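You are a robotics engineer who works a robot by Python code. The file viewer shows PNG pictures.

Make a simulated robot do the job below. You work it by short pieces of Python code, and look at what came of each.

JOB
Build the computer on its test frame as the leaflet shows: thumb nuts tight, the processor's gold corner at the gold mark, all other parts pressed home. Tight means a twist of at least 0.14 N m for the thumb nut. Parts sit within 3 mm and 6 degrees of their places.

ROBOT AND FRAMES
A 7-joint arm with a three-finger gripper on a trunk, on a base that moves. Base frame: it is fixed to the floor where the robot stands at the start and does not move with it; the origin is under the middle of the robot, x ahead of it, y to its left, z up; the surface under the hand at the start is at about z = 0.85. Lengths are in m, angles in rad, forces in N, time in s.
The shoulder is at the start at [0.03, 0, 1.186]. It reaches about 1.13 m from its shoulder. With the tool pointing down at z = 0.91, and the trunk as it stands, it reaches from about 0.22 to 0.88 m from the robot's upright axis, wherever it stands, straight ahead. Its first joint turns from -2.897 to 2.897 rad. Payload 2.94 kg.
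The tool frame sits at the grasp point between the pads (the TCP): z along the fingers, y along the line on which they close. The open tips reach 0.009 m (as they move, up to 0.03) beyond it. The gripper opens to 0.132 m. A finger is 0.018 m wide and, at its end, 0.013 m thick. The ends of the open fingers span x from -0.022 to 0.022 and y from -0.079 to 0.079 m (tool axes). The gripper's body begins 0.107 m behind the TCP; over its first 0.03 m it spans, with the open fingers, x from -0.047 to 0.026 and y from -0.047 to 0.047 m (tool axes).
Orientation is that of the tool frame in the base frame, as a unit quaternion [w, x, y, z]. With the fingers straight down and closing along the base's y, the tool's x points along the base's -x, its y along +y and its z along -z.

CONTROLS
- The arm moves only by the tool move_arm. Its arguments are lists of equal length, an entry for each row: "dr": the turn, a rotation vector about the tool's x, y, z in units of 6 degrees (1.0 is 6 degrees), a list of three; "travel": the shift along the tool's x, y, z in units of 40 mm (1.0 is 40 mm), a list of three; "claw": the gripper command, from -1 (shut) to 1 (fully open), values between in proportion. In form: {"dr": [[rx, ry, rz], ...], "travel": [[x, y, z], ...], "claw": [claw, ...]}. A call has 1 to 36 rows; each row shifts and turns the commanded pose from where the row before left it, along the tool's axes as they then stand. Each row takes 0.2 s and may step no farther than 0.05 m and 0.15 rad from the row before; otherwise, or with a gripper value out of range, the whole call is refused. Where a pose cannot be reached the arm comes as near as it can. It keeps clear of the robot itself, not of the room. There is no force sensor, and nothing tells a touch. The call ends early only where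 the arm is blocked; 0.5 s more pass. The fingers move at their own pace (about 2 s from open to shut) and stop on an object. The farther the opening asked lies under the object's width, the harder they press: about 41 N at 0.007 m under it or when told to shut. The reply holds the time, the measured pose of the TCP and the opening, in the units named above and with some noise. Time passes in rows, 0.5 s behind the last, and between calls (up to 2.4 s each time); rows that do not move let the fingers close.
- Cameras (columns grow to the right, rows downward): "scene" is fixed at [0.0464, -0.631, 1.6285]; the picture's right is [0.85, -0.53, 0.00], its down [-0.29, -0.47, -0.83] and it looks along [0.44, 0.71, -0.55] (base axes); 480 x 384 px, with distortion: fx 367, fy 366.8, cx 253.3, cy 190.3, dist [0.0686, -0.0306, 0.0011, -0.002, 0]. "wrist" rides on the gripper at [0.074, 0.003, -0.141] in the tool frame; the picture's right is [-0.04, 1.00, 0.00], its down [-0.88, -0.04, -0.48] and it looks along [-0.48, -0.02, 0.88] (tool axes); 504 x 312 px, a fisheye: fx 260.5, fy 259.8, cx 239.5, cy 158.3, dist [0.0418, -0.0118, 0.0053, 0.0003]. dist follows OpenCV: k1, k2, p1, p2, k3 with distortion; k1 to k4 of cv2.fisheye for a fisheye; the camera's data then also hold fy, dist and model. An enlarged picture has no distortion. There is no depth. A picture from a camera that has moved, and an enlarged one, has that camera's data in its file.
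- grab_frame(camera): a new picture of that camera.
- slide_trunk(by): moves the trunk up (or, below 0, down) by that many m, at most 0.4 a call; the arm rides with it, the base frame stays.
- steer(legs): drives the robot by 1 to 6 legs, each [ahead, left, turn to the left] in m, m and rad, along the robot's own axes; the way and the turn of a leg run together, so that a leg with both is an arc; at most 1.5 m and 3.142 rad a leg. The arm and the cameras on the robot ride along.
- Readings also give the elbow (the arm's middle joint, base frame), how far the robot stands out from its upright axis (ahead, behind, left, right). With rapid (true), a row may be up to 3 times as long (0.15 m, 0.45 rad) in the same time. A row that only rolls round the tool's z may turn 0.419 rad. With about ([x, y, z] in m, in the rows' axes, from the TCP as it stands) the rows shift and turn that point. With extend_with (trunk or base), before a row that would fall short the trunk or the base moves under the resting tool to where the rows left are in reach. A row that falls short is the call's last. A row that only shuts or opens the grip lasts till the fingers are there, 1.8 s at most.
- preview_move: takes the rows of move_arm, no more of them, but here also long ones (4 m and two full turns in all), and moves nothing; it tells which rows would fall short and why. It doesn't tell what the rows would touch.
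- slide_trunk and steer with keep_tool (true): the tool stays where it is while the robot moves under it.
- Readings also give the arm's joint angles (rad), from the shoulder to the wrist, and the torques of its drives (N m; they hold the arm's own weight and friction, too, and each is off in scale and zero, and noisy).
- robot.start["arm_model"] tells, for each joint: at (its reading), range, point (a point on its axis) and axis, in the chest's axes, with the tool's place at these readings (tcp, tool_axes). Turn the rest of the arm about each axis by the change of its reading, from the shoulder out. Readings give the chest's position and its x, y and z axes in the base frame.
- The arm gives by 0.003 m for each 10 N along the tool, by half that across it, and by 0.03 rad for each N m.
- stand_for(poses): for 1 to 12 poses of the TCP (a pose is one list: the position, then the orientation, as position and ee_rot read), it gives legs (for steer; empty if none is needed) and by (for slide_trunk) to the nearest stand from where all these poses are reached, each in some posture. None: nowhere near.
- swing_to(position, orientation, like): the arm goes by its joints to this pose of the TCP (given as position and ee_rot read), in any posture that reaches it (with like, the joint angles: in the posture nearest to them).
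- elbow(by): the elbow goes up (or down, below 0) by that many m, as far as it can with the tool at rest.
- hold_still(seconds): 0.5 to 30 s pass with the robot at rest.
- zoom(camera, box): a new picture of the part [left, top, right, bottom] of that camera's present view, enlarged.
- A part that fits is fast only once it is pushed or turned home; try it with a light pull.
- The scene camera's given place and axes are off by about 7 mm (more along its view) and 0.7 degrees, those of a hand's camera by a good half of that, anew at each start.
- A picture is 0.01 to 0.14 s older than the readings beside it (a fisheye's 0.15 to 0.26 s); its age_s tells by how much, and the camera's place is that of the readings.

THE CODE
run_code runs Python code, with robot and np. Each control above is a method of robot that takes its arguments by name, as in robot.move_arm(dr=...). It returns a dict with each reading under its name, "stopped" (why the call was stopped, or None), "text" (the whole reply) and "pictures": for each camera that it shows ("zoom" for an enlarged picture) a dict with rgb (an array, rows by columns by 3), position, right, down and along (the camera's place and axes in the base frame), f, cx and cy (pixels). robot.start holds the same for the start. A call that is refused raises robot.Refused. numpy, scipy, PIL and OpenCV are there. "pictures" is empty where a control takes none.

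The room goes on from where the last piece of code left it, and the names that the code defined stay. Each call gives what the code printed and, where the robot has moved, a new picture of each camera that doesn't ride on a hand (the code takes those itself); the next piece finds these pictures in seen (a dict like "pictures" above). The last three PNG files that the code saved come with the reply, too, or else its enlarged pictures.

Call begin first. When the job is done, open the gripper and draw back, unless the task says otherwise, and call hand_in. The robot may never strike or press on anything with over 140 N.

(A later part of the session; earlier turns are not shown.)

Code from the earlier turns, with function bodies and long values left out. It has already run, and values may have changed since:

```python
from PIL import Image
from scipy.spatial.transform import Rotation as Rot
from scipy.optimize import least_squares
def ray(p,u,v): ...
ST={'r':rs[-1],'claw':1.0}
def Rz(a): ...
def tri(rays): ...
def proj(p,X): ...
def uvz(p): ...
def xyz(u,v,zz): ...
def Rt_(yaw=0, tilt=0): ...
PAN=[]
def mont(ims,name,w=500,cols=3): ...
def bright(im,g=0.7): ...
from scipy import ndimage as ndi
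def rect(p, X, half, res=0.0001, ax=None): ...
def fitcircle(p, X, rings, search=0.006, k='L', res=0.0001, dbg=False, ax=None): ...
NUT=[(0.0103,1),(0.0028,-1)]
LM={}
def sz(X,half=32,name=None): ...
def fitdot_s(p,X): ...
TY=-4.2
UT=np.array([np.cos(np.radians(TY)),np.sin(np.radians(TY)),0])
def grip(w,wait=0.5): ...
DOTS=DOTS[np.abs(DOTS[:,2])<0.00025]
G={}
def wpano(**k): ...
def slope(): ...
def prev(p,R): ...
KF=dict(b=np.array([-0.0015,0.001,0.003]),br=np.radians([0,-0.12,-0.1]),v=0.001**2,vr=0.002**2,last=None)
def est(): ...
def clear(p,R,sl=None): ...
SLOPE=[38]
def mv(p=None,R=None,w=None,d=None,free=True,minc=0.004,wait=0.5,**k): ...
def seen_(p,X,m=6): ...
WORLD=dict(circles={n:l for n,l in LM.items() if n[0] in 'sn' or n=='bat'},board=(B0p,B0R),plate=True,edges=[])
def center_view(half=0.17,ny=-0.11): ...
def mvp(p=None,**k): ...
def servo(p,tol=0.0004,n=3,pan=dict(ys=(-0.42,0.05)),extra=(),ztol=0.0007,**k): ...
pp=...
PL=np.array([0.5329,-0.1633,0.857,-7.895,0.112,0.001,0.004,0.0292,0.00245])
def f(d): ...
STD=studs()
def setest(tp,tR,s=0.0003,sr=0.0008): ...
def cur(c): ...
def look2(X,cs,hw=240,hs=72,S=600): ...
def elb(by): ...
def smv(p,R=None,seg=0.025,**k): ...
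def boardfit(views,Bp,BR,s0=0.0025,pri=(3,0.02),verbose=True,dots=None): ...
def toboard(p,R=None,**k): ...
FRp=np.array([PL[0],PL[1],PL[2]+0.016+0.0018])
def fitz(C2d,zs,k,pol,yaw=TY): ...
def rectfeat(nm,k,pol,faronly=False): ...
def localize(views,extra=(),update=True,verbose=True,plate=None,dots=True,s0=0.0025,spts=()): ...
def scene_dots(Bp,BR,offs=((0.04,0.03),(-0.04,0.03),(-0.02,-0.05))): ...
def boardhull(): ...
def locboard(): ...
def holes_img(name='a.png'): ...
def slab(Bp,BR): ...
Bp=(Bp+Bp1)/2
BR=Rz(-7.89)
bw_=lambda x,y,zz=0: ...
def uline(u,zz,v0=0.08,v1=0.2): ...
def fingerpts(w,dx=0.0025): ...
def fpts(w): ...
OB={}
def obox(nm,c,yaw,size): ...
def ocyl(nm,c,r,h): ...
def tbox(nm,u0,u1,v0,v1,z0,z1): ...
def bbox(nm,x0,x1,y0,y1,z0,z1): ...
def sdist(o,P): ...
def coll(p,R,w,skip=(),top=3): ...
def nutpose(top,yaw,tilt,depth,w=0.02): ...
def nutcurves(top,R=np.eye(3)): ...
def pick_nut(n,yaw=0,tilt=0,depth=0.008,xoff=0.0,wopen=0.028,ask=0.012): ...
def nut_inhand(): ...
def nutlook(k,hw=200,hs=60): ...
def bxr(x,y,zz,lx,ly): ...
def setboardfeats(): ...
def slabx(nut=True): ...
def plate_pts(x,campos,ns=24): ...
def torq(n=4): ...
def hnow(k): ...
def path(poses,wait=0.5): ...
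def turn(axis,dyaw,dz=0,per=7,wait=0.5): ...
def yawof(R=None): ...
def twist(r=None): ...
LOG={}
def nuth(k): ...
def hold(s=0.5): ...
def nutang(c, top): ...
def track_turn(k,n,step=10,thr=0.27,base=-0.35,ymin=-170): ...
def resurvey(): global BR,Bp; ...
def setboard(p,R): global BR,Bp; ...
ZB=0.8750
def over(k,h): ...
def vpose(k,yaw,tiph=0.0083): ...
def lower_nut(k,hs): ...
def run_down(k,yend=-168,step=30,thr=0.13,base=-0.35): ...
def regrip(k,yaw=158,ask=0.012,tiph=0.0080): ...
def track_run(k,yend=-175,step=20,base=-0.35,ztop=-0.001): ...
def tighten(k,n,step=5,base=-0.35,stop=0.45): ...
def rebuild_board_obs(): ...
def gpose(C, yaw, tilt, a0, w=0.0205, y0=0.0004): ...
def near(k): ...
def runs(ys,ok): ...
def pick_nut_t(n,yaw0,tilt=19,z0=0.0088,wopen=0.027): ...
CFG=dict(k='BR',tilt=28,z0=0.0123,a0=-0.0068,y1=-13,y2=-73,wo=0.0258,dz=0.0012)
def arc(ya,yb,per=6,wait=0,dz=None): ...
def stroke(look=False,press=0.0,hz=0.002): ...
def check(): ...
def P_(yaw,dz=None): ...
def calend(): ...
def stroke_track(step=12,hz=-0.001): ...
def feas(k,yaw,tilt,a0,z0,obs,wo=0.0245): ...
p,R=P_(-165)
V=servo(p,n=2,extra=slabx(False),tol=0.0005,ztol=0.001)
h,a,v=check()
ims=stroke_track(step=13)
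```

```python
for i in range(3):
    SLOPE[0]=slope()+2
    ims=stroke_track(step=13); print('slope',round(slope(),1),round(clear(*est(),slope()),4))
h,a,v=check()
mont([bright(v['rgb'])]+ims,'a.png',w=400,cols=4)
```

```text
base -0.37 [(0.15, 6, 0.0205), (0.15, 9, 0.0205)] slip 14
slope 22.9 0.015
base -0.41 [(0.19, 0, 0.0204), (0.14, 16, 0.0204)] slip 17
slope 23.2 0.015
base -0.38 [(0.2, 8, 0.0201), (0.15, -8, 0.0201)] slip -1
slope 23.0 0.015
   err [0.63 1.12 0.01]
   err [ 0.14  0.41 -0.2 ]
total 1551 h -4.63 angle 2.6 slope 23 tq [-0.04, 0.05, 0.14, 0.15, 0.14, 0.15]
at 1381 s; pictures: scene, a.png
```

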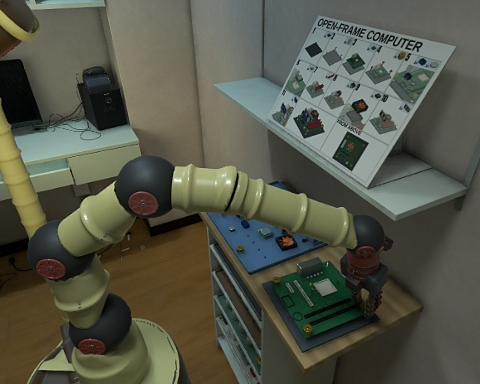

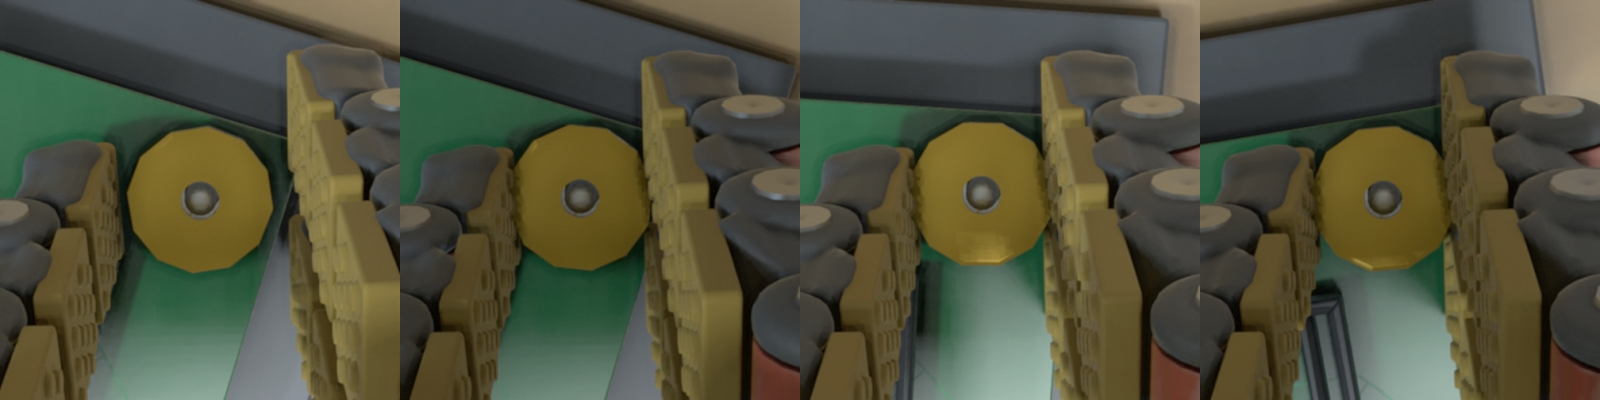

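```python
def nutang2(c,top,dbg=False):
    res=5e-5; im=rect(c,top,0.0145,res); f=im.astype(np.float32)
    g=ndi.gaussian_filter(np.log(f[...,0]+15)-0.6*np.log(f[...,2]+15),2); n=(g.shape[0]-1)//2
    th=np.radians(np.arange(0,360,1.5)); c0=np.zeros(2); lo,hi=8.5,13.0
    for it in range(3):
        t=np.arange(lo,hi,0.025)
        v=ndi.map_coordinates(g,[n+(c0[0]+np.cos(th)[:,None]*t)/0.05,n+(c0[1]+np.sin(th)[:,None]*t)/0.05],order=1,mode='nearest'); d=-np.gradient(v,axis=1); a=d.argmax(1); r=t[a]; s=d.max(1)
        ok=(a>0)&(a<len(t)-1)&(s>0.45*np.percentile(s,75)); P=c0+np.c_[np.cos(th),np.sin(th)][ok]*r[ok,None]
        so=least_squares(lambda x:np.linalg.norm(P-x[:2],axis=1)-x[2],np.r_[c0,10.8],loss='cauchy',f_scale=0.2); c0=so.x[:2]; lo,hi=so.x[2]-0.8,so.x[2]+0.8
    def fun(x):
        D=P-x[:2]; A=np.arctan2(D[:,1],D[:,0]); rr=np.linalg.norm(D,axis=1)
        return rr-(x[2]+x[4]*np.cos(2*A)+x[5]*np.sin(2*A))/np.cos((A-x[3])%(np.pi/6)-np.pi/12)
    best=None
    for ph in np.radians(np.arange(0,30,5)):
        so=least_squares(lambda x:np.r_[fun(x),x[4:]*1.0],np.r_[c0,10.6,ph,0,0],loss='cauchy',f_scale=0.06)
        if best is None or so.cost<best.cost: best=so
    x=best.x
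    return np.degrees(x[3])%30,float(np.median(np.abs(fun(x)))),x
for i in range(4):
    v=cur(center_view()); a=nutang2(v,over('BR',-0.0008)); print(round(a[0],1),round(a[1],3),a[2].round(2),nutang(v,over('BR',-0.0008)))
mont([bright(rect(v,over('BR',-0.0008),0.0145,5e-5))],'a.png',w=500,cols=1)
```

```text
2.6 0.013 [ 0.07  0.01 10.78  0.57 -0.   -0.  ] (np.float64(2.703200488777791), np.float64(0.07639059504756544))
2.6 0.013 [ 0.07  0.01 10.78  0.05 -0.   -0.  ] (np.float64(2.6966753335615574), np.float64(0.07795921699497996))
2.6 0.013 [ 0.07  0.01 10.78  0.57 -0.   -0.  ] (np.float64(2.7590910671511186), np.float64(0.07661830962609328))
2.7 0.012 [ 0.07  0.01 10.78  0.05 -0.01 -0.01] (np.float64(2.6917806032959724), np.float64(0.0754780772376797))
at 1381 s; pictures: a.png
```

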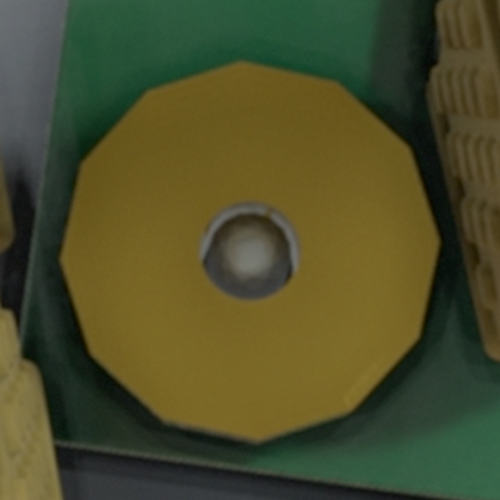

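```python
def st2(step=9,hz=-0.0008,press=0.0):
    c=CFG; kk=c['k']; out=[]; ims=[]; SLOPE[0]=slope()+2
    def ang(): v=cur(center_view()); ims.append(bright(v['rgb'])); return nutang2(v,over(kk,hz))[0]
    base=torq(4)[6]; prev=ang(); tot=0
    def upd(st=0):
        nonlocal prev,tot
        a=ang(); d=(prev-a+8)%30-8; prev=a; tot+=d; return round(d,1)
    o=grip(0.0,0.5); y=c['y1']; out.append(('shut',upd(),round(torq(2)[6]-base,2),o))
    while y>c['y2']+0.1:
        y2=max(y-step,c['y2']); arc(y,y2,dz=c['dz']-press); st=y-y2; y=y2; t=torq(3)[6]-base; out.append((st,upd(),round(float(t),2),ST['r']['opening']))
    grip(c['wo'],0.5); out.append(('open',upd(),round(torq(2)[6]-base,2))); arc(c['y2'],c['y1'],per=7.5,wait=0.5); out.append(('back',upd()))
    LOG[kk].append((round(tot),out[-3][2])); print('base',round(base,2),[tuple(float(x) if not isinstance(x,str) else x for x in o) for o in out],'turned',round(tot,1),'angle',round(prev,1)); return ims
for i in range(2): ims=st2()
mont(ims,'a.png',w=300,cols=4)
```

```text
base -0.39 [('shut', 0.0, 0.0, 0.0203), (9.0, 0.9, 0.16, 0.0203), (9.0, 3.1, 0.07, 0.0203), (8.0, 6.9, 0.19, 0.0201), ('open', 0.3, -0.01), ('back', 0.2)] turned 11.4 angle 21.3
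base -0.37 [('shut', -0.1, -0.02, 0.0205), (9.0, 0.9, 0.14, 0.0205), (9.0, 1.4, 0.07, 0.0205), (8.0, 1.4, 0.03, 0.0205), ('open', -0.2, 0.01), ('back', 0.2)] turned 3.6 angle 17.7
at 1412 s; pictures: scene, a.png
```

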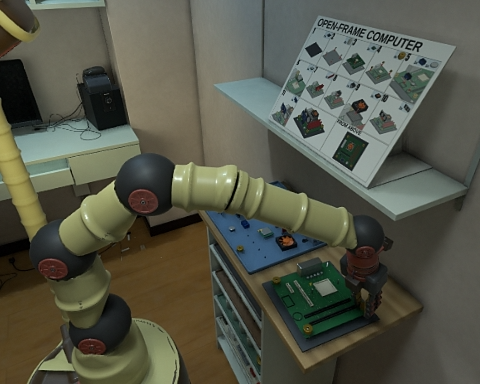

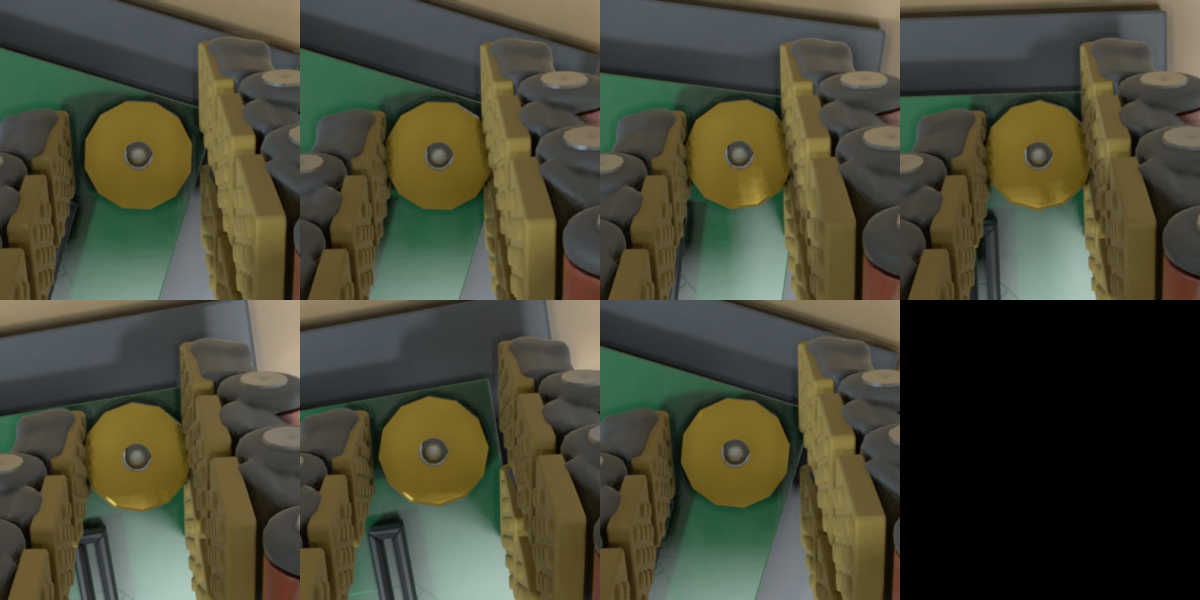

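```python
print('stud in board',((np.r_[STD['BR'][:2],ZB]-Bp)@BR*1000).round(2), ST['r']['joint angles'])
obs=near('BR'); ys=list(range(-130,-200,-3))
for tilt in(-14,-16,-18,-20):
    for z0 in(0.0038,0.0045,0.0055):
        a0=-0.0013
        ok=[feas('BR',y,tilt,a0,z0,obs,wo=0.025)>0.9 for y in ys]
        print(tilt,z0,runs(ys,ok))
```

```text
stud in board [ 82.6  -81.47   0.31] [0.518, -0.087, 0.806, 1.262, 0.244, 0.937, 2.314]
-14 0.0038 []
-14 0.0045 []
-14 0.0055 []
-16 0.0038 []
-16 0.0045 []
-16 0.0055 []
-18 0.0038 []
-18 0.0045 []
-18 0.0055 []
-20 0.0038 []
-20 0.0045 []
-20 0.0055 []
at 1412 s; pictures: none, as the robot has not moved
```

```python
for tilt in(-15,-17.5):
  for z0 in(0.0045,0.0055,0.0078):
    row=[]
    for y in(-135,-145,-155,-165,-175,-185):
        p,R=gpose(np.r_[STD['BR'][:2],ZB+z0],y,tilt,-0.001)
        row.append((y,round(clear(p,R,22)*1000),coll(p,R,0.025,top=1)[0],coll(p,R,0.0205,top=1)[0][0]))
    print(tilt,z0,row)
```

```text
-15 0.0045 [(-135, -5, (-2.9, 'slot2'), -2.8), (-145, -1, (-2.3, 'slot2'), -2.6), (-155, 3, (-1.6, 'slot2'), -1.4), (-165, 6, (0.7, 'slot2'), 0.5), (-175, 7, (0.5, 'board'), -0.7), (-185, 7, (-0.9, 'board'), -0.7)]
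-15 0.0055 [(-135, -6, (-2.7, 'slot2'), -2.4), (-145, -2, (-2.8, 'slot2'), -2.9), (-155, 2, (-1.4, 'slot2'), -1.4), (-165, 5, (0.7, 'slot2'), 0.6), (-175, 7, (1.0, 'board'), -0.3), (-185, 7, (-0.6, 'board'), -0.3)]
-15 0.0078 [(-135, -8, (-0.9, 'slot2'), -0.6), (-145, -4, (-0.9, 'slot2'), -0.6), (-155, 0, (-0.9, 'slot2'), -0.6), (-165, 3, (1.4, 'slot2'), 1.3), (-175, 5, (2.2, 'board'), 2.0), (-185, 5, (1.7, 'board'), 2.0)]
-17.5 0.0045 [(-135, 2, (-2.7, 'slot2'), -3.0), (-145, 8, (-2.1, 'slot2'), -2.4), (-155, 13, (-1.8, 'slot2'), -1.7), (-165, 17, (0.6, 'slot2'), 0.1), (-175, 19, (0.2, 'board'), -0.9), (-185, 19, (-0.8, 'board'), -0.9)]
-17.5 0.0055 [(-135, 1, (-2.9, 'slot2'), -2.6), (-145, 7, (-2.9, 'slot2'), -2.7), (-155, 12, (-1.3, 'slot2'), -1.3), (-165, 16, (0.8, 'slot2'), 0.7), (-175, 18, (0.7, 'board'), -0.8), (-185, 18, (-0.9, 'board'), -0.8)]
-17.5 0.0078 [(-135, -1, (-1.3, 'slot2'), -1.0), (-145, 5, (-1.3, 'slot2'), -1.0), (-155, 11, (-1.3, 'slot2'), -1.0), (-165, 15, (1.5, 'slot2'), 1.4), (-175, 17, (1.6, 'board'), 1.1), (-185, 17, (0.8, 'board'), 1.1)]
at 1412 s; pictures: none, as the robot has not moved
```

```python
CFG.update(tilt=-16.5,z0=0.0054,a0=-0.0016,y1=-165,y2=-175,wo=0.0245,corr=np.zeros(3))
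for y in(-165,-170,-175): print(y,coll(*P_(y),0.0245,top=2),coll(*P_(y),0.0205,top=2),round(clear(*P_(y),25),4))
p,R=P_(-165); SLOPE[0]=slope()+2
mv(p+[0,0,0.0015],R,step=0.002,w=0.0245); V=servo(p+[0,0,0.0015],n=2,extra=slabx(False),tol=0.0004,ztol=0.001)
mvp(p,step=0.001,free=False); V=servo(p,n=1,extra=slabx(False))
for i in range(2): ims=st2(step=5)
mont(ims,'a.png',w=300,cols=4)
```

```text
-165 [(1.1, 'slot2'), (2.0, 'board')] [(1.0, 'board'), (1.2, 'slot2')] 0.0112
-170 [(1.6, 'board'), (2.8, 'slot2')] [(0.3, 'board'), (2.8, 'slot2')] 0.0124
-175 [(0.9, 'board'), (4.1, 'slot2')] [(-0.4, 'board'), (4.2, 'slot2')] 0.0131
loc d [-0.15 -0.05  0.54  0.57  0.55  0.93] sd [0.1  0.07 0.15] pts 6 edges 35 med 0.37 vs read [1.1 1.5 0.3]
   err [ 0.3   0.23 -0.57]
loc d [-0.23  0.66  0.28  0.27  0.27  0.17] sd [0.09 0.07 0.15] pts 6 edges 33 med 0.32 vs read [-0.3  1.3  0. ]
   err [ 0.23 -0.66 -0.28]
base -0.38 [('shut', -0.3, -0.03, 0.0212), (5.0, -0.0, 0.12, 0.0201), (5.0, 3.2, 0.2, 0.0201), ('open', -0.5, 0.0), ('back', 0.0)] turned 2.4 angle 15.3
base -0.36 [('shut', -0.2, 0.02, 0.0207), (5.0, 0.2, 0.06, 0.0204), (5.0, 3.4, 0.25, 0.0204), ('open', -0.7, 0.04), ('back', 0.1)] turned 2.9 angle 12.4
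at 1441 s; pictures: scene, a.png
```

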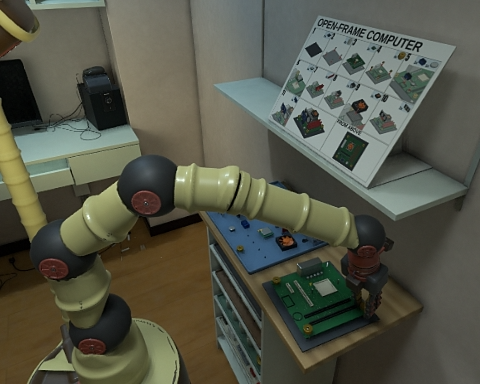

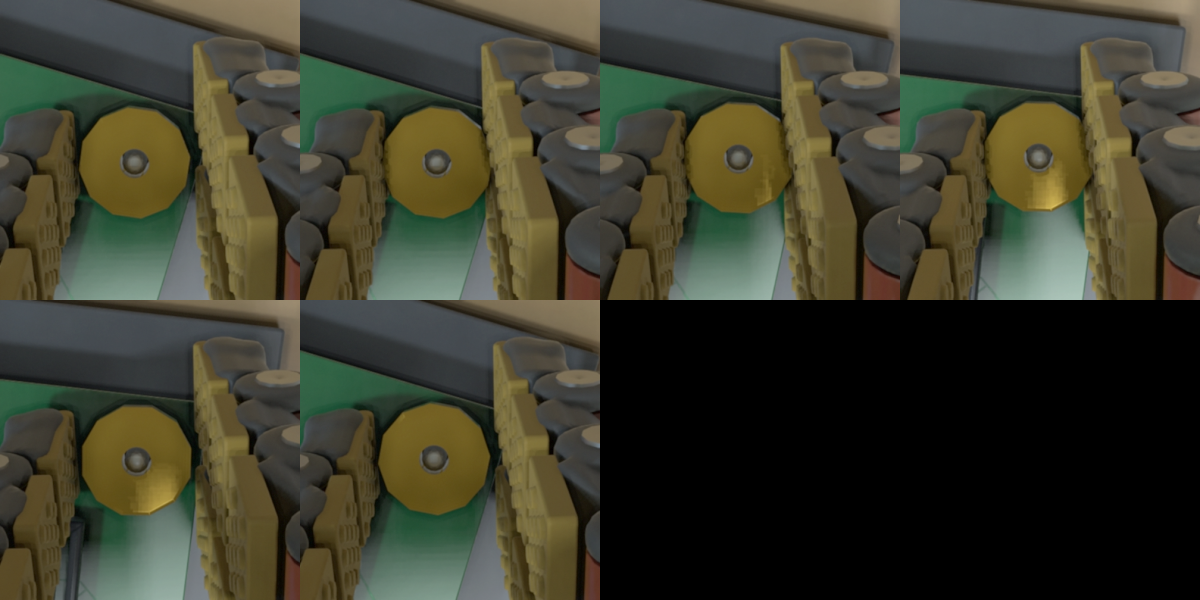

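```python
def st3(y1,y2,step=4,hz=-0.0008,n=3):
    c=CFG; kk=c['k']; out=[]; ims=[]; SLOPE[0]=slope()+2
    def ang(): v=cur(center_view()); ims.append(bright(v['rgb'])); a=nutang2(v,over(kk,hz)); return a[0],a[2][:2]
    base=torq(5)[6]; prev,_=ang(); a_start=prev; tot=0
    def upd(y):
        nonlocal prev,tot
        a,o=ang(); d=(prev-a+8)%30-8; prev=a; tot+=d; return 'd%.1f ph%.0f (%.1f,%.1f)'%(d,(y+TY+90-a+15)%30-15,o[0],o[1])
    out.append('start '+upd(y1)); o=grip(0.0,0.5); y=y1; out.append('shut '+upd(y)+' o%.4f'%o); tm=0
    while y>y2+0.1:
        yb=max(y-step,y2); arc(y,yb); y=yb; t=torq(n)[6]-base; tm=max(tm,t); out.append('y%d '%y+upd(y)+' T%.2f'%t)
    grip(c['wo'],0.5); out.append('open '+upd(y)+' T%.2f'%(torq(3)[6]-base)); arc(y2,y1,per=7.5,wait=0.5); out.append('back '+upd(y1))
    LOG[kk].append((round(tot),round(tm,2))); print('base',round(base,2),' | '.join(out),'\n turned',round(tot,1),'angle',round(prev,1)); return ims
CFG.update(tilt=-16.5,z0=0.0076,a0=-0.0009,y1=-164,y2=-194,wo=0.0245,corr=np.zeros(3))
for y in(-164,-175,-185,-194): print(y,coll(*P_(y),0.0245,top=2),coll(*P_(y),0.0205,top=2),round(clear(*P_(y),25),4))
p,R=P_(-164); mv(p,R,step=0.002); V=servo(p,n=2,extra=slabx(False),tol=0.0004,ztol=0.0006)
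ims=st3(-164,-194,step=5)
mont(ims[1:],'a.png',w=300,cols=5)
```

```text
-164 [(0.7, 'slot2'), (3.8, 'board')] [(0.9, 'slot2'), (2.9, 'board')] 0.01
-175 [(1.9, 'board'), (4.0, 'slot2')] [(1.2, 'board'), (4.1, 'slot2')] 0.0123
-185 [(0.9, 'board'), (7.0, 'slot2')] [(1.2, 'board'), (6.9, 'slot2')] 0.0123
-194 [(0.9, 'board'), (9.0, 'slot2')] [(1.2, 'board'), (8.6, 'slot2')] 0.0106
loc d [-0.    0.36 -0.14  0.   -0.49 -1.35] sd [0.09 0.07 0.15] pts 6 edges 39 med 0.27 vs read [ 1.1  1.3 -0.1]
   err [ 0.14 -0.24  0.15]
base -0.39 start d-0.1 ph-1 (0.2,-0.0) | shut d-0.2 ph-1 (0.0,-0.2) o0.0205 | y-169 d1.0 ph-5 (0.8,-0.7) T0.13 | y-174 d0.8 ph-9 (0.4,-0.8) T0.16 | y-179 d1.1 ph-13 (0.2,-0.9) T0.09 | y-184 d0.6 ph13 (0.1,-0.9) T0.12 | y-189 d0.8 ph8 (-0.2,-0.8) T0.07 | y-194 d0.8 ph4 (-0.4,-0.7) T0.14 | open d-0.3 ph4 (0.4,-1.2) T-0.00 | back d-0.1 ph4 (0.1,-0.4) 
 turned 4.4 angle 8.1
at 1463 s; pictures: scene, a.png
```

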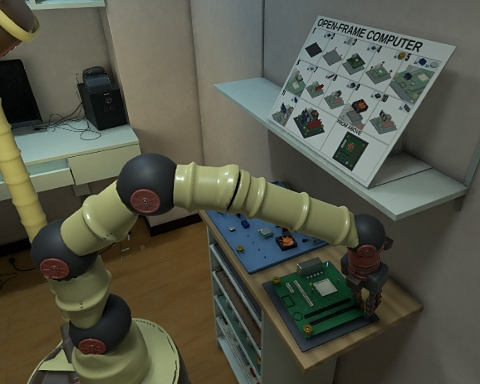

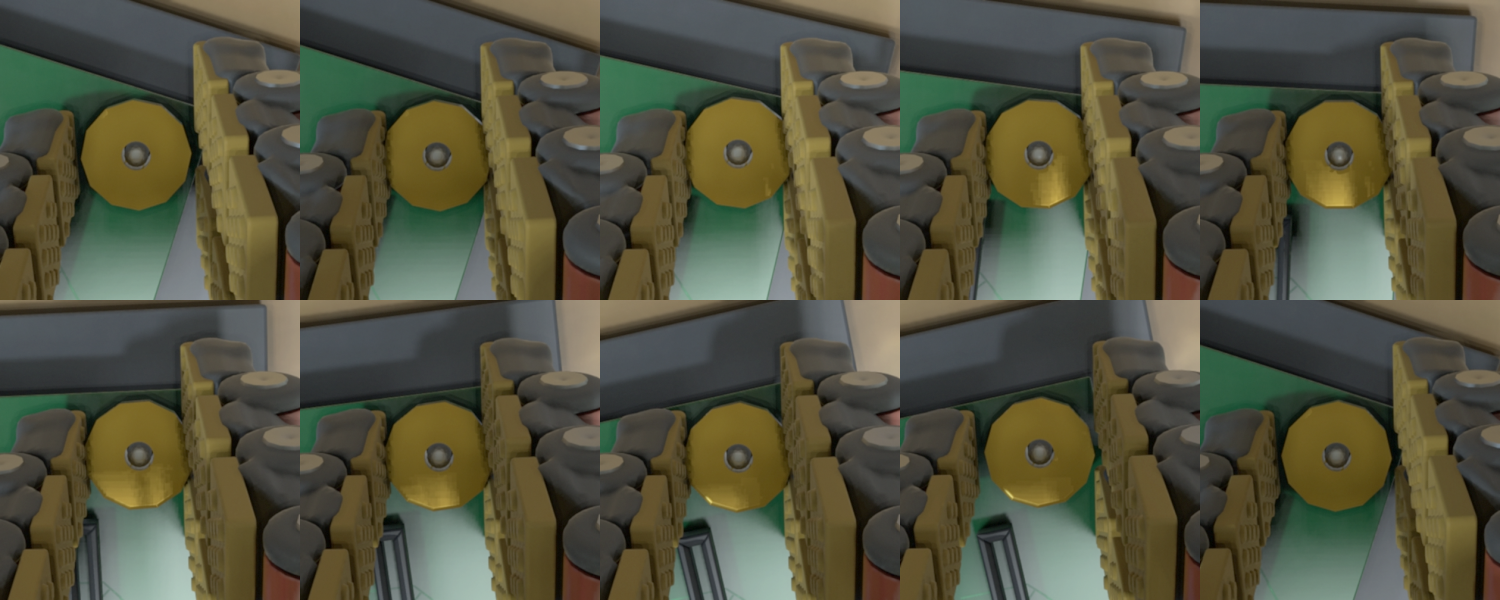

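```python
def st4(y1,y2,per=7.5,hz=-0.0008,n=1,pr=True):
    c=CFG; kk=c['k']; SLOPE[0]=slope()+2; res=[]
    def ang(): v=cur(center_view()); a=nutang2(v,over(kk,hz)); return a[0],a[2][:2],v
    prev,o,v=ang()
    for i in range(n):
        ph=(y1+TY+90-prev+15)%30-15
        grip(0.0,0.5); arc(y1,y2,per=per); t=twist()+0.385; t2=hold()['joint torques'][6]+0.385; o2=ST['r']['opening']
        grip(c['wo'],0); arc(y2,y1,per=7.5,wait=0.5); a,o,v=ang(); d=(prev-a+2)%30-2; prev=a
        LOG[kk].append((round(d),round(t,2))); print('ph%.0f adv %.1f T %.2f %.2f open %.4f off (%.1f,%.1f) slope %.0f'%(ph,d,t,t2,o2,o[0],o[1],slope()))
    return v
v=st4(-164,-194,n=5)
mont([bright(v['rgb'])],'a.png',w=400,cols=1)
```

```text
ph4 adv 20.7 T 0.12 0.09 open 0.0203 off (-0.1,0.1) slope 23
ph-6 adv 11.8 T 0.36 0.11 open 0.0204 off (0.1,-0.5) slope 23
ph6 adv 1.4 T 0.40 0.24 open 0.0198 off (0.0,-0.2) slope 23
ph8 adv 1.5 T 0.15 0.15 open 0.0205 off (0.3,-0.6) slope 24
ph9 adv 1.0 T 0.21 -0.03 open 0.0203 off (0.3,-0.8) slope 23
at 1493 s; pictures: scene, a.png
```

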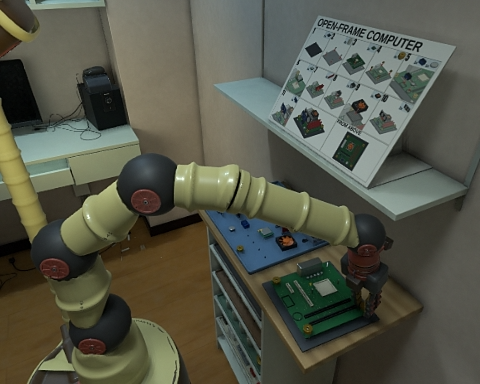

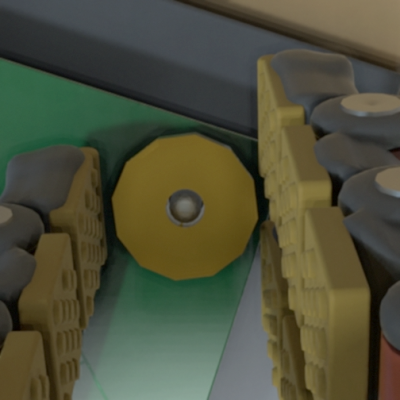

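```python
v=st4(-164,-194,n=2)
for ys in(-170,-176):
    arc(-164,ys,wait=0.5); v=st4(ys,-194,n=1); arc(ys,-164,wait=0.5)
V=servo(P_(-164)[0],n=2,extra=slabx(False),tol=0.0004,ztol=0.0006)
v=st4(-164,-194,n=3)
print(sum(x[0] for x in LOG['BR']), {k_:sum(x[0] for x in LOG[k_]) for k_ in LOG})
mont([bright(v['rgb'])],'a.png',w=400,cols=1)
```

```text
ph10 adv 1.3 T 0.28 0.10 open 0.0202 off (-0.0,-0.7) slope 24
ph11 adv 1.2 T 0.21 0.15 open 0.0206 off (1.2,-1.2) slope 23
ph6 adv 1.3 T 0.24 0.11 open 0.0202 off (1.3,-0.7) slope 24
ph2 adv 0.9 T 0.21 0.11 open 0.0203 off (0.5,-1.5) slope 24
loc d [-0.56  0.56  0.7  -0.2  -1.86  3.41] sd [0.09 0.08 0.15] pts 6 edges 40 med 0.34 vs read [0.8 2.5 0.7]
   err [ 0.56 -0.56 -0.7 ]
loc d [-0.31  0.71  0.62 -0.31 -0.98  0.83] sd [0.09 0.07 0.15] pts 6 edges 39 med 0.26 vs read [0.8 2.5 0.8]
   err [ 0.52 -0.61 -0.72]
ph14 adv 0.9 T 0.15 0.12 open 0.0204 off (-0.2,0.1) slope 24
ph-15 adv 1.0 T 0.15 0.15 open 0.0202 off (-0.0,0.5) slope 24
ph-14 adv 1.0 T 0.14 0.28 open 0.0202 off (0.2,-0.3) slope 24
1618 {'FL': 1750, 'FR': np.float64(1779.4410527756856), 'BR': 1618}
at 1540 s; pictures: scene, a.png
```

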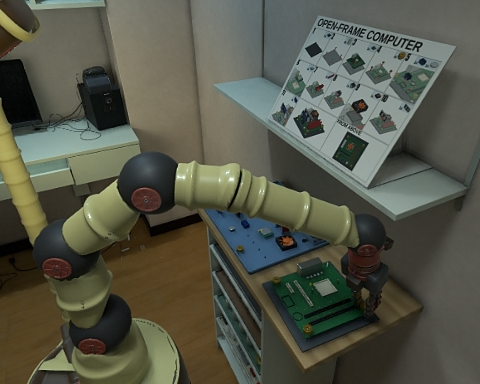

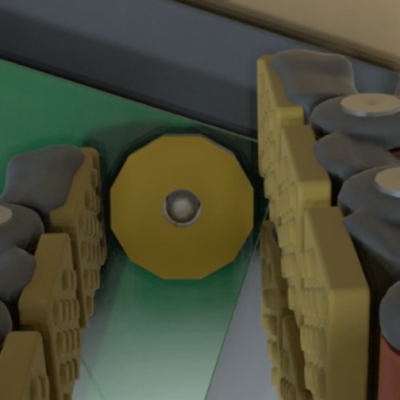

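```python
CFG.update(tilt=-16.5,z0=0.0056,a0=-0.0012,y1=-165,y2=-175,wo=0.0245,corr=np.zeros(3))
p,R=P_(-165); SLOPE[0]=slope()+2
mv(p+[0,0,0.0015],R,step=0.002,w=0.0245); V=servo(p+[0,0,0.0015],n=2,extra=slabx(False),tol=0.0004,ztol=0.001)
mvp(p,step=0.001,free=False); V=servo(p,n=1,extra=slabx(False))
v=st4(-165,-175,per=5,n=6)
mont([bright(v['rgb'])],'a.png',w=400,cols=1)
```

```text
loc d [-0.38 -0.27  0.44 -0.3  -0.07  1.42] sd [0.09 0.07 0.15] pts 6 edges 35 med 0.25 vs read [1.  0.5 0.6]
   err [ 0.53  0.37 -0.42]
loc d [ 0.43  0.01 -0.2  -0.33 -0.69  1.29] sd [0.09 0.06 0.15] pts 6 edges 38 med 0.28 vs read [1.4 0.9 0.6]
   err [-0.25  0.13  0.22]
loc d [-0.02  0.06 -0.43 -0.38 -0.45  0.22] sd [0.08 0.06 0.15] pts 6 edges 34 med 0.22 vs read [0.4 1.3 0.4]
   err [ 0.02 -0.06  0.43]
ph-14 adv 0.2 T 0.35 0.48 open 0.0204 off (0.5,-0.1) slope 24
ph-14 adv -0.1 T 0.28 0.28 open 0.0205 off (-0.1,0.3) slope 24
ph-14 adv 0.1 T 0.21 0.26 open 0.0206 off (0.1,0.6) slope 24
ph-14 adv -0.1 T 0.26 0.17 open 0.0203 off (0.1,-0.5) slope 24
ph-14 adv -0.1 T 0.21 0.29 open 0.0202 off (0.3,-0.3) slope 24
ph-14 adv -0.1 T 0.10 0.18 open 0.0203 off (0.2,-0.9) slope 24
at 1573 s; pictures: scene, a.png
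```

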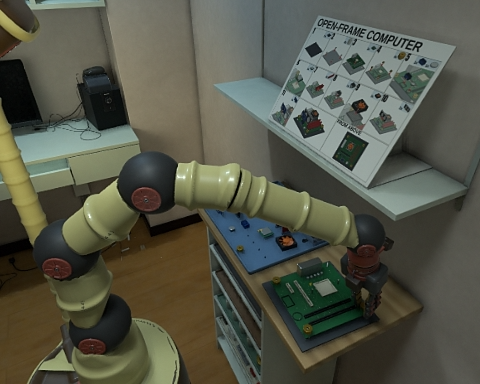

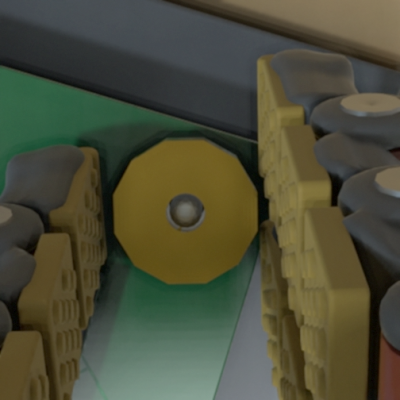

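```python
p,R=P_(-165)
mvp(p+[0,0,0.014],step=0.004,free=False)
smv(p-UT*0.03+[0,0,0.025]); smv(p-UT*0.09+[0,0,0.05])
ocyl('nutBR',over('BR',-0.0009)-[0,0,0.007],0.0112,0.014); print(OB['nutBR'], [n for n in OB])
print(uvz(est()[0]),ST['r']['joint angles'])
pp=xyz(0.47,-0.09,0.99)
print(prev(pp,Rt_(-90,0))['text'][:400])
```

```text
Traceback (most recent call last):
  File "code133", line 2, in <module>
    mvp(p+[0,0,0.014],step=0.004,free=False)
    ~~~^^^^^^^^^^^^^^^^^^^^^^^^^^^^^^^^^^^^^
  File "code36", line 1, in mvp
    def mvp(p=None,**k): return mv(p,None,**k)   # position only, keeps the orientation command
                                ~~^^^^^^^^^^^^
  File "code32", line 20, in mv
    if c<minc and c<clear(e,eR)-0.0005: raise Exception('shelf clearance %.4f'%c)
                                        ^^^^^^^^^^^^^^^^^^^^^^^^^^^^^^^^^^^^^^^^^
Exception: shelf clearance 0.0032
at 1573 s; pictures: none, as the robot has not moved
```

```python
lean=Rz(TY-165)@np.array([1.,0,0]); print(lean)
mvp(p+[0,0,0.006],step=0.003,free=False)
q=p+lean*0.012+[0,0,0.014]; print(coll(q,R,0.0245),clear(q,R)); mvp(q,step=0.004,free=False)
smv(p+lean*0.035+[0,0,0.028]); smv(p-UT*0.09+[0,0,0.05])
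print([n for n in OB]); print(OB.get('nFL'),OB.get('nutFL'))
print(uvz(est()[0]),ST['r']['joint angles'])
```

```text
[-0.9823 -0.1874  0.    ]
[(10.7, 'slot2'), (15.3, 'board'), (17.3, 'slot1')] 0.013671283122676334
slope 23.8 clear 0.0319 dev [-0.5 -0.5  0.4]
slope 22.7 clear 0.0503 dev [-0.3  0.9  1.7]
['table', 'trayfloor', 'rimR', 'rimF', 'rimB', 'plate', 'board', 'io', 'caps', 'sock', 'slot1', 'slot2', 'pl', 'ps', 'chipf', 'ring', 'pinF', 'pinB', 'nB', 'bat', 'fan', 'hs', 'cpu', 'ihs', 'ramA', 'ramB', 'gpu', 'net', 'tp0', 'tp1', 'tp2', 'tp3', 'chs', 'nutFL', 'nutFR']
None ('c', array([ 0.4629, -0.0708,  0.8815]), 0.0108, 0.0065)
[ 0.5227 -0.2125  0.96  ] [0.585, -0.274, 0.764, 1.477, 0.241, 0.977, 2.26]
at 1581 s; pictures: scene
```

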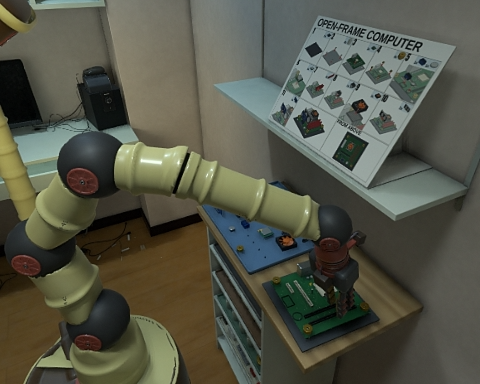

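```python
OB['nutBR']=('c',np.r_[STD['BR'][:2],0.8815],0.0108,0.0065)
pp=xyz(0.47,-0.09,0.99)
smv(xyz(0.47,-0.17,0.97),Rt_(-165,0),seg=0.03)
smv(pp,Rt_(-85,0),seg=0.2); smv(pp,Rt_(0,0),seg=0.2,w=0.125); grip(0.125,0.5)
KF['v']=0.002**2; KF['vr']=0.004**2
V,p2,R2=resurvey(); print(ST['r']['joint angles'])
print('old',((Bp-FRp)*1000).round(2),Rot.from_matrix(BR).as_euler('xyz',degrees=True).round(2))
Image.fromarray(bright(V['rgb'])).resize((1200,int(1200*V['rgb'].shape[0]/V['rgb'].shape[1]))).save('a.png')
```

```text
slope 20.9 clear 0.0588 dev [ 2.2  1.  -0.8]
slope 19.0 clear 0.0585 dev [ 3.1 -0.5  0.5]
slope 18.8 clear 0.0648 dev [-1.2 -0.9  1. ]
loc d [ 0.47  1.34  0.06  1.15 -0.35  4.32] sd [0.32 0.59 0.28] pts 0 edges 88 med 0.06 vs read [ 0.7  1.5 -0.1]
board d [-0.04  0.18  0.31  1.54  3.01 -0.81] sd [0.04 0.03 0.09 1.26 0.89 0.38] n 30 med 0.17
wrist: board vs frame seat [-0.69 -0.25  0.32] [ 0.08 -0.07 -7.97]
board d [-0.1  -0.31 -1.13  1.37  1.41 -4.78] sd [0.03 0.03 0.05 0.93 0.82 0.5 ] n 91 med 0.53
both [-0.79 -0.56 -0.81] [ 0.15  0.02 -8.24]
[0.288, -0.316, 0.651, 1.564, 0.002, 1.246, -0.211]
old [-0.65 -0.43  0.01] [ 0.02 -0.25 -7.92]
at 1593 s; pictures: scene, a.png
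```

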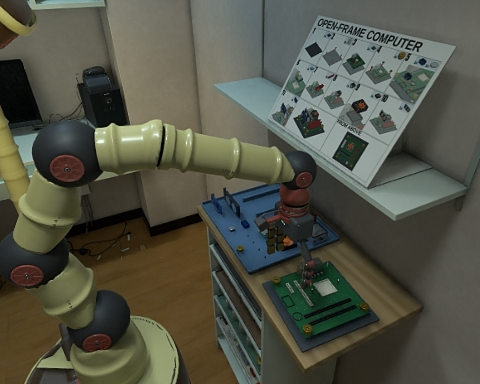

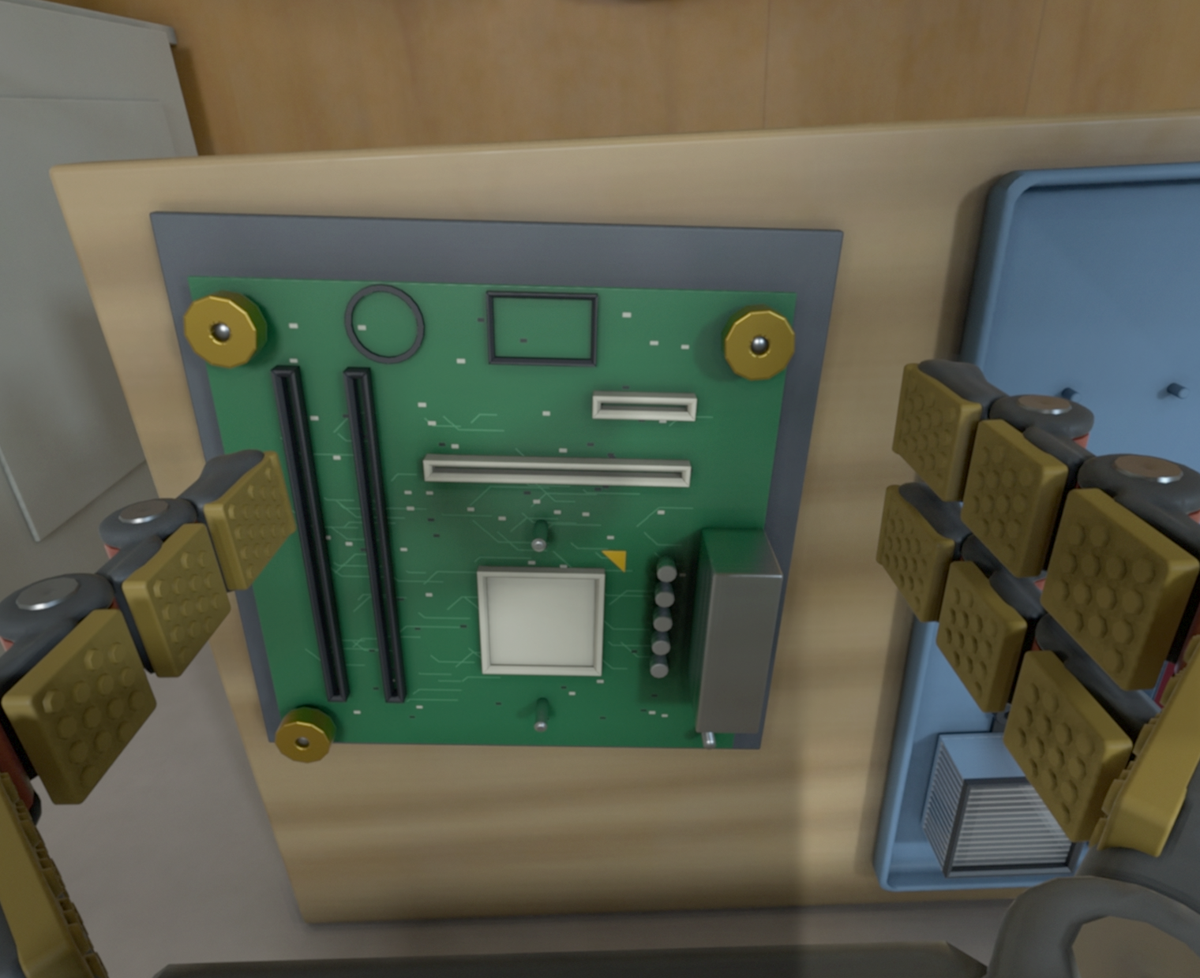

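```python
print({n:(l['X'].round(4),l['rings'],l['k'],l.get('sig')) for n,l in WORLD['circles'].items()})
print([f.nm for f in WORLD['edges']],WORLD['studs'],WORLD['low'],NUT)
for kk in('FL','FR','BR'):
    o=fitcircle(V,over(kk,-0.0009),NUT,0.002,'R'); print(kk,((o['X']-over(kk,-0.0009))*1000).round(2),o['r'],o['q'])
    ps=sz(over(kk,-0.0009)); o2=fitcircle(ps,over(kk,-0.0009),NUT,0.002,'R'); X=tri([ray(V,*o['uv']),ray(ps,*o2['uv'])]); print('  tri',X, over(kk,-0.0009))
mont([bright(ps['rgb'])],'a.png',cols=1,w=300)
```

```text
{'nB': (array([0.4536, 0.1108, 0.8666]), [(0.0103, 1), (0.0028, -1)], 'R', 1.5), 'bat': (array([0.48  , 0.2111, 0.8637]), [(0.0098, 1)], 'R', None)}
['fan', 'cpu', 'ramA', 'ramB', 'Bboard', 'Bsock', 'Bpl', 'Bps', 'Bs1', 'Bs2', 'Bchip'] False {'FL': 0.019, 'FR': 0.019, 'BL': 0.019, 'BR': 0.019} [(0.0103, 1), (0.0028, -1)]
FL [ 0.03 -0.05  0.  ] [0.0108 0.0028] 0.7777777777777778
  tri (array([ 0.4634, -0.0704,  0.8862]), [0.13, 0.13]) [ 0.4629 -0.0708  0.8881]
FR [-0.06  0.14  0.  ] [0.0108 0.0028] 0.6875
  tri (array([ 0.4399, -0.2333,  0.8871]), [0.57, 0.57]) [ 0.4404 -0.2332  0.8881]
BR [-0.36  0.12  0.  ] [0.0109 0.0026] 0.4861111111111111
  tri (array([ 0.6029, -0.2564,  0.8866]), [0.62, 0.62]) [ 0.6028 -0.2558  0.8881]
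at 1593 s; pictures: a.png
```

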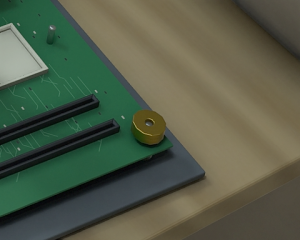

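```python
print(PL,FRp,STD, OB['plate'])
print({n:np.round(g,4) for n,g in G.items()})
p1,R1=boardfit([V],Bp,BR)
ob,vs=scene_dots(p1,R1)
for v in vs: v['scene']=True
def scenefit(p1,R1,vs):
    x=np.zeros(3); un=lambda x:(p1+[x[0]*1e-3,x[1]*1e-3,0],Rz(x[2])@R1)
    for it in range(3):
        p_,R_=un(x); Xd=p_+DOTS@R_.T; ob=[]
        for v in vs:
            for k_ in np.nonzero(seen_(v,Xd,14))[0]:
                o=fitdot_s(v,Xd[k_])
                if o is not None: ob.append((v,k_,o))
        def fun(x):
            p_,R_=un(x); return np.concatenate([(proj(v,p_+R_@DOTS[k_])[0]-uv)/0.3 for v,k_,uv in ob])
        so=least_squares(fun,x,loss='cauchy',f_scale=2); x=so.x
    print('scene shift',x.round(3),'n',len(ob),'med',np.median(np.abs(so.fun)).round(2)); return x
dl=scenefit(p1,R1,vs)
mont([bright(v['rgb']) for v in vs],'a.png',w=400)
```

```text
[ 0.5329 -0.1633  0.8565 -7.908   0.1118  0.0003  0.0042  0.0285  0.0026] [ 0.5329 -0.1633  0.8743] {'FL': array([ 0.4629, -0.0708,  0.8565]), 'FR': array([ 0.4404, -0.2332,  0.8565]), 'BL': array([ 0.6254, -0.0934,  0.8565]), 'BR': array([ 0.6028, -0.2558,  0.8565])} ('b', array([ 0.5329, -0.1633,  0.8545]), array([[ 0.9905,  0.1376,  0.    ],
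       [-0.1376,  0.9905, -0.    ],
       [-0.    ,  0.    ,  1.    ]]), array([0.112 , 0.112 , 0.0025]))
{'io': array([ 0.7004,  0.3568,  0.906 , -4.1359,  0.0378,  0.0114]), 'sock': array([ 0.7012,  0.2871,  0.8771, -4.1895,  0.0235,  0.0235]), 'pl': array([ 0.6378,  0.2978,  0.8786, -4.1846,  0.0038,  0.0455]), 'ps': array([ 0.616 ,  0.328 ,  0.8785, -4.2224,  0.0038,  0.017 ]), 'r2': array([ 0.6651,  0.2074,  0.8788, -4.2205,  0.0677,  0.0037]), 'r1': array([ 0.6668,  0.2304,  0.8787, -4.2922,  0.0677,  0.0036]), 'chip': array([ 0.5893,  0.2964,  0.8753, -4.1157,  0.012 ,  0.0174]), 'board': array([ 0.6703,  0.2754,  0.8724, -4.1563,  0.0949,  0.095 ]), 'fan': array([ 0.5935,  0.0604,  0.8688, -9.4839,  0.0258,  0.026 ]), 'hs': array([ 0.6925,  0.0381,  0.8832, -4.0329,  0.0307,  0.029 ]), 'cpu': array([ 0.5648,  0.1347,  0.8618, -4.1766,  0.0201,  0.0202]), 'ihs': array([ 0.5647,  0.1347,  0.8674, -3.9236,  0.0152,  0.0153]), 'ramA': array([ 0.6779,  0.1013,  0.89  , -4.1216,  0.0658,  0.0032]), 'ramB': array([ 0.681 ,  0.1413,  0.8903, -4.1231,  0.0652,  0.0029]), 'Bboard': array([ 0.5322, -0.1637,  0.8742, -7.9192,  0.095 ,  0.095 ]), 'Bsock': array([ 0.5638, -0.154 ,  0.8787, -7.9192,  0.0235,  0.0235]), 'Bpl': array([ 0.5013, -0.1392,  0.88  , -7.9192,  0.0038,  0.0455]), 'Bps': array([ 0.4815, -0.1077,  0.8798, -7.9192,  0.0038,  0.017 ]), 'Bs1': array([ 0.5259, -0.2083,  0.8802, -7.9192,  0.0677,  0.0037]), 'Bs2': array([ 0.5227, -0.2311,  0.8803, -7.9192,  0.0677,  0.0037]), 'Bchip': array([ 0.4528, -0.1375,  0.8764, -7.9192,  0.012 ,  0.0174])}
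board d [-0.04  0.18  0.31  1.54  3.01 -0.81] sd [0.04 0.03 0.09 1.26 0.89 0.38] n 30 med 0.17
scene shift [-0.807 -1.008 -0.347] n 67 med 0.39
at 1593 s; pictures: a.png
```

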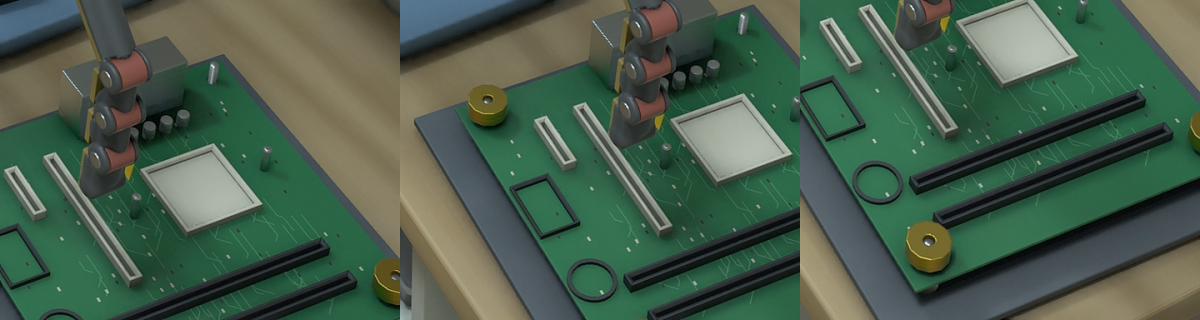

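```python
def shiftframe(p1,R1,dl):
    global FRp
    Rd=Rz(dl[2]); t=np.array([dl[0],dl[1],0])*1e-3; f=lambda X:p1+t+Rd@(np.array(X)-p1)
    PL[:3]=f(PL[:3]); PL[3]+=dl[2]; FRp=f(FRp)
    for kk in STD: STD[kk]=f(STD[kk])
    o=OB['plate']; OB['plate']=(o[0],f(o[1]),Rd@o[2],o[3])
    for kk in STD:
        if 'nut'+kk in OB: o=OB['nut'+kk]; OB['nut'+kk]=(o[0],f(o[1]),o[2],o[3])
    setboard(p1+t,Rd@R1); rebuild_board_obs()
    return f,Rd
f_,Rd=shiftframe(p1,R1,dl); e,eR=est(); setest(f_(e),Rd@eR,0.0005,0.002)
for kk in('FL','FR','BR'): WORLD['circles']['nut'+kk]=dict(X=over(kk,-0.0009),rings=[(0.0108,1),(0.0028,-1)],k='R',sig=2)
V=wpano(); localize(V,slab(Bp,BR)); print(ZB,Bp)
for kk in('FL','FR','BR'):
    o=fitcircle(V,over(kk,-0.0009),NUT,0.002,'R'); ps=sz(over(kk,-0.0009)); o2=fitcircle(ps,over(kk,-0.0009),NUT,0.002,'R'); X=tri([ray(V,*o['uv']),ray(ps,*o2['uv'])]); print('  tri',((X[0]-over(kk,-0.0009))*1000).round(2),X[1])
# plan for the last nut
top=LM['nB']['X']; a,m=nutang(PAN[4],top); print(top,a,m,nutang2(PAN[4],top)[:2])
for yaw in range(140,215,10):
    z0=0.0088; tilt=19; C=np.r_[top[:2],top[2]-0.0135+z0]; p,R=gpose(C,yaw,tilt,-(0.0135-z0)*np.tan(np.radians(tilt))*0.5)
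    print(yaw,coll(p,R,0.027,skip=('nB',)),coll(p,R,0.0205,skip=('nB',),top=1),round(clear(p+[0,0,0.05],R),3))
mont([bright(sz(top)['rgb'])],'a.png',cols=1)
```

```text
loc d [-0.01 -0.02  0.02  0.09 -0.05  0.13] sd [0.22 0.3  0.21] pts 0 edges 89 med 0.06 vs read [ 0.1  0.9 -0.1]
0.875 [ 0.5314 -0.1646  0.8747]
  tri [ 0.11  0.16 -0.84] [0.16, 0.16]
  tri [-0.05  0.05 -0.17] [0.04, 0.04]
  tri [-0.17 -0.04 -0.25] [0.04, 0.04]
[0.4536 0.1108 0.8666] 18.959549814629938 0.06823296990837693 (np.float64(18.25204927685472), 0.0241560447185023)
140 [(-1.5, 'rimF'), (0.5, 'trayfloor'), (4.3, 'table')] [(-1.1, 'rimF')] 0.019
150 [(-0.8, 'rimF'), (0.5, 'trayfloor'), (4.3, 'table')] [(-0.3, 'rimF')] 0.01
160 [(-0.0, 'rimF'), (0.5, 'trayfloor'), (4.3, 'table')] [(0.7, 'rimF')] 0.003
170 [(0.5, 'trayfloor'), (1.4, 'rimF'), (4.3, 'table')] [(1.0, 'trayfloor')] -0.001
180 [(0.5, 'trayfloor'), (2.7, 'rimF'), (4.3, 'table')] [(1.0, 'trayfloor')] -0.003
190 [(0.5, 'trayfloor'), (2.8, 'rimF'), (4.3, 'table')] [(1.0, 'trayfloor')] -0.001
200 [(0.1, 'rimF'), (0.5, 'trayfloor'), (4.3, 'table')] [(0.6, 'rimF')] 0.003
210 [(-1.3, 'rimF'), (0.5, 'trayfloor'), (4.3, 'table')] [(-0.2, 'rimF')] 0.01
at 1593 s; pictures: a.png
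```

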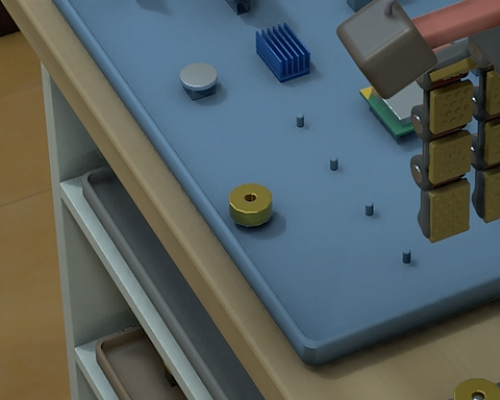

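```python
grip(0.027,0)
smv(xyz(0.43,0.05,0.97),Rt_(60,0),seg=0.2); smv(xyz(0.43,0.1437,0.94),Rt_(150,0),seg=0.2)
print(ST['r']['joint angles'],slope())
tilt=19.5; z0=0.009
for yaw in(168,172,176,180,184):
    C=np.r_[top[:2],top[2]-0.0135+z0]; p,R=gpose(C,yaw,tilt,-(0.0135-z0)*np.tan(np.radians(tilt))*0.5)
    print(yaw,[round(clear(p+[0,0,h],R,20),4) for h in(0,0.015,0.025)],prev(p+[0,0,0.015],R)['text'][:200])
```

```text
slope 21.7 clear 0.092 dev [ 3.7 -1.  -0.1]
slope 25.6 clear 0.1069 dev [1.2 1.5 0.7]
[-0.262, -0.361, 0.686, 1.693, 0.002, 1.117, -2.286] 25.622883057400145
168 [0.0284, 0.0163, 0.0092] every row is in reach
172 [0.0277, 0.0156, 0.0083] every row is in reach
176 [0.0274, 0.0151, 0.0078] every row is in reach
180 [0.0273, 0.015, 0.0077] every row is in reach
184 [0.0274, 0.0152, 0.0079] every row is in reach
at 1601 s; pictures: scene
```

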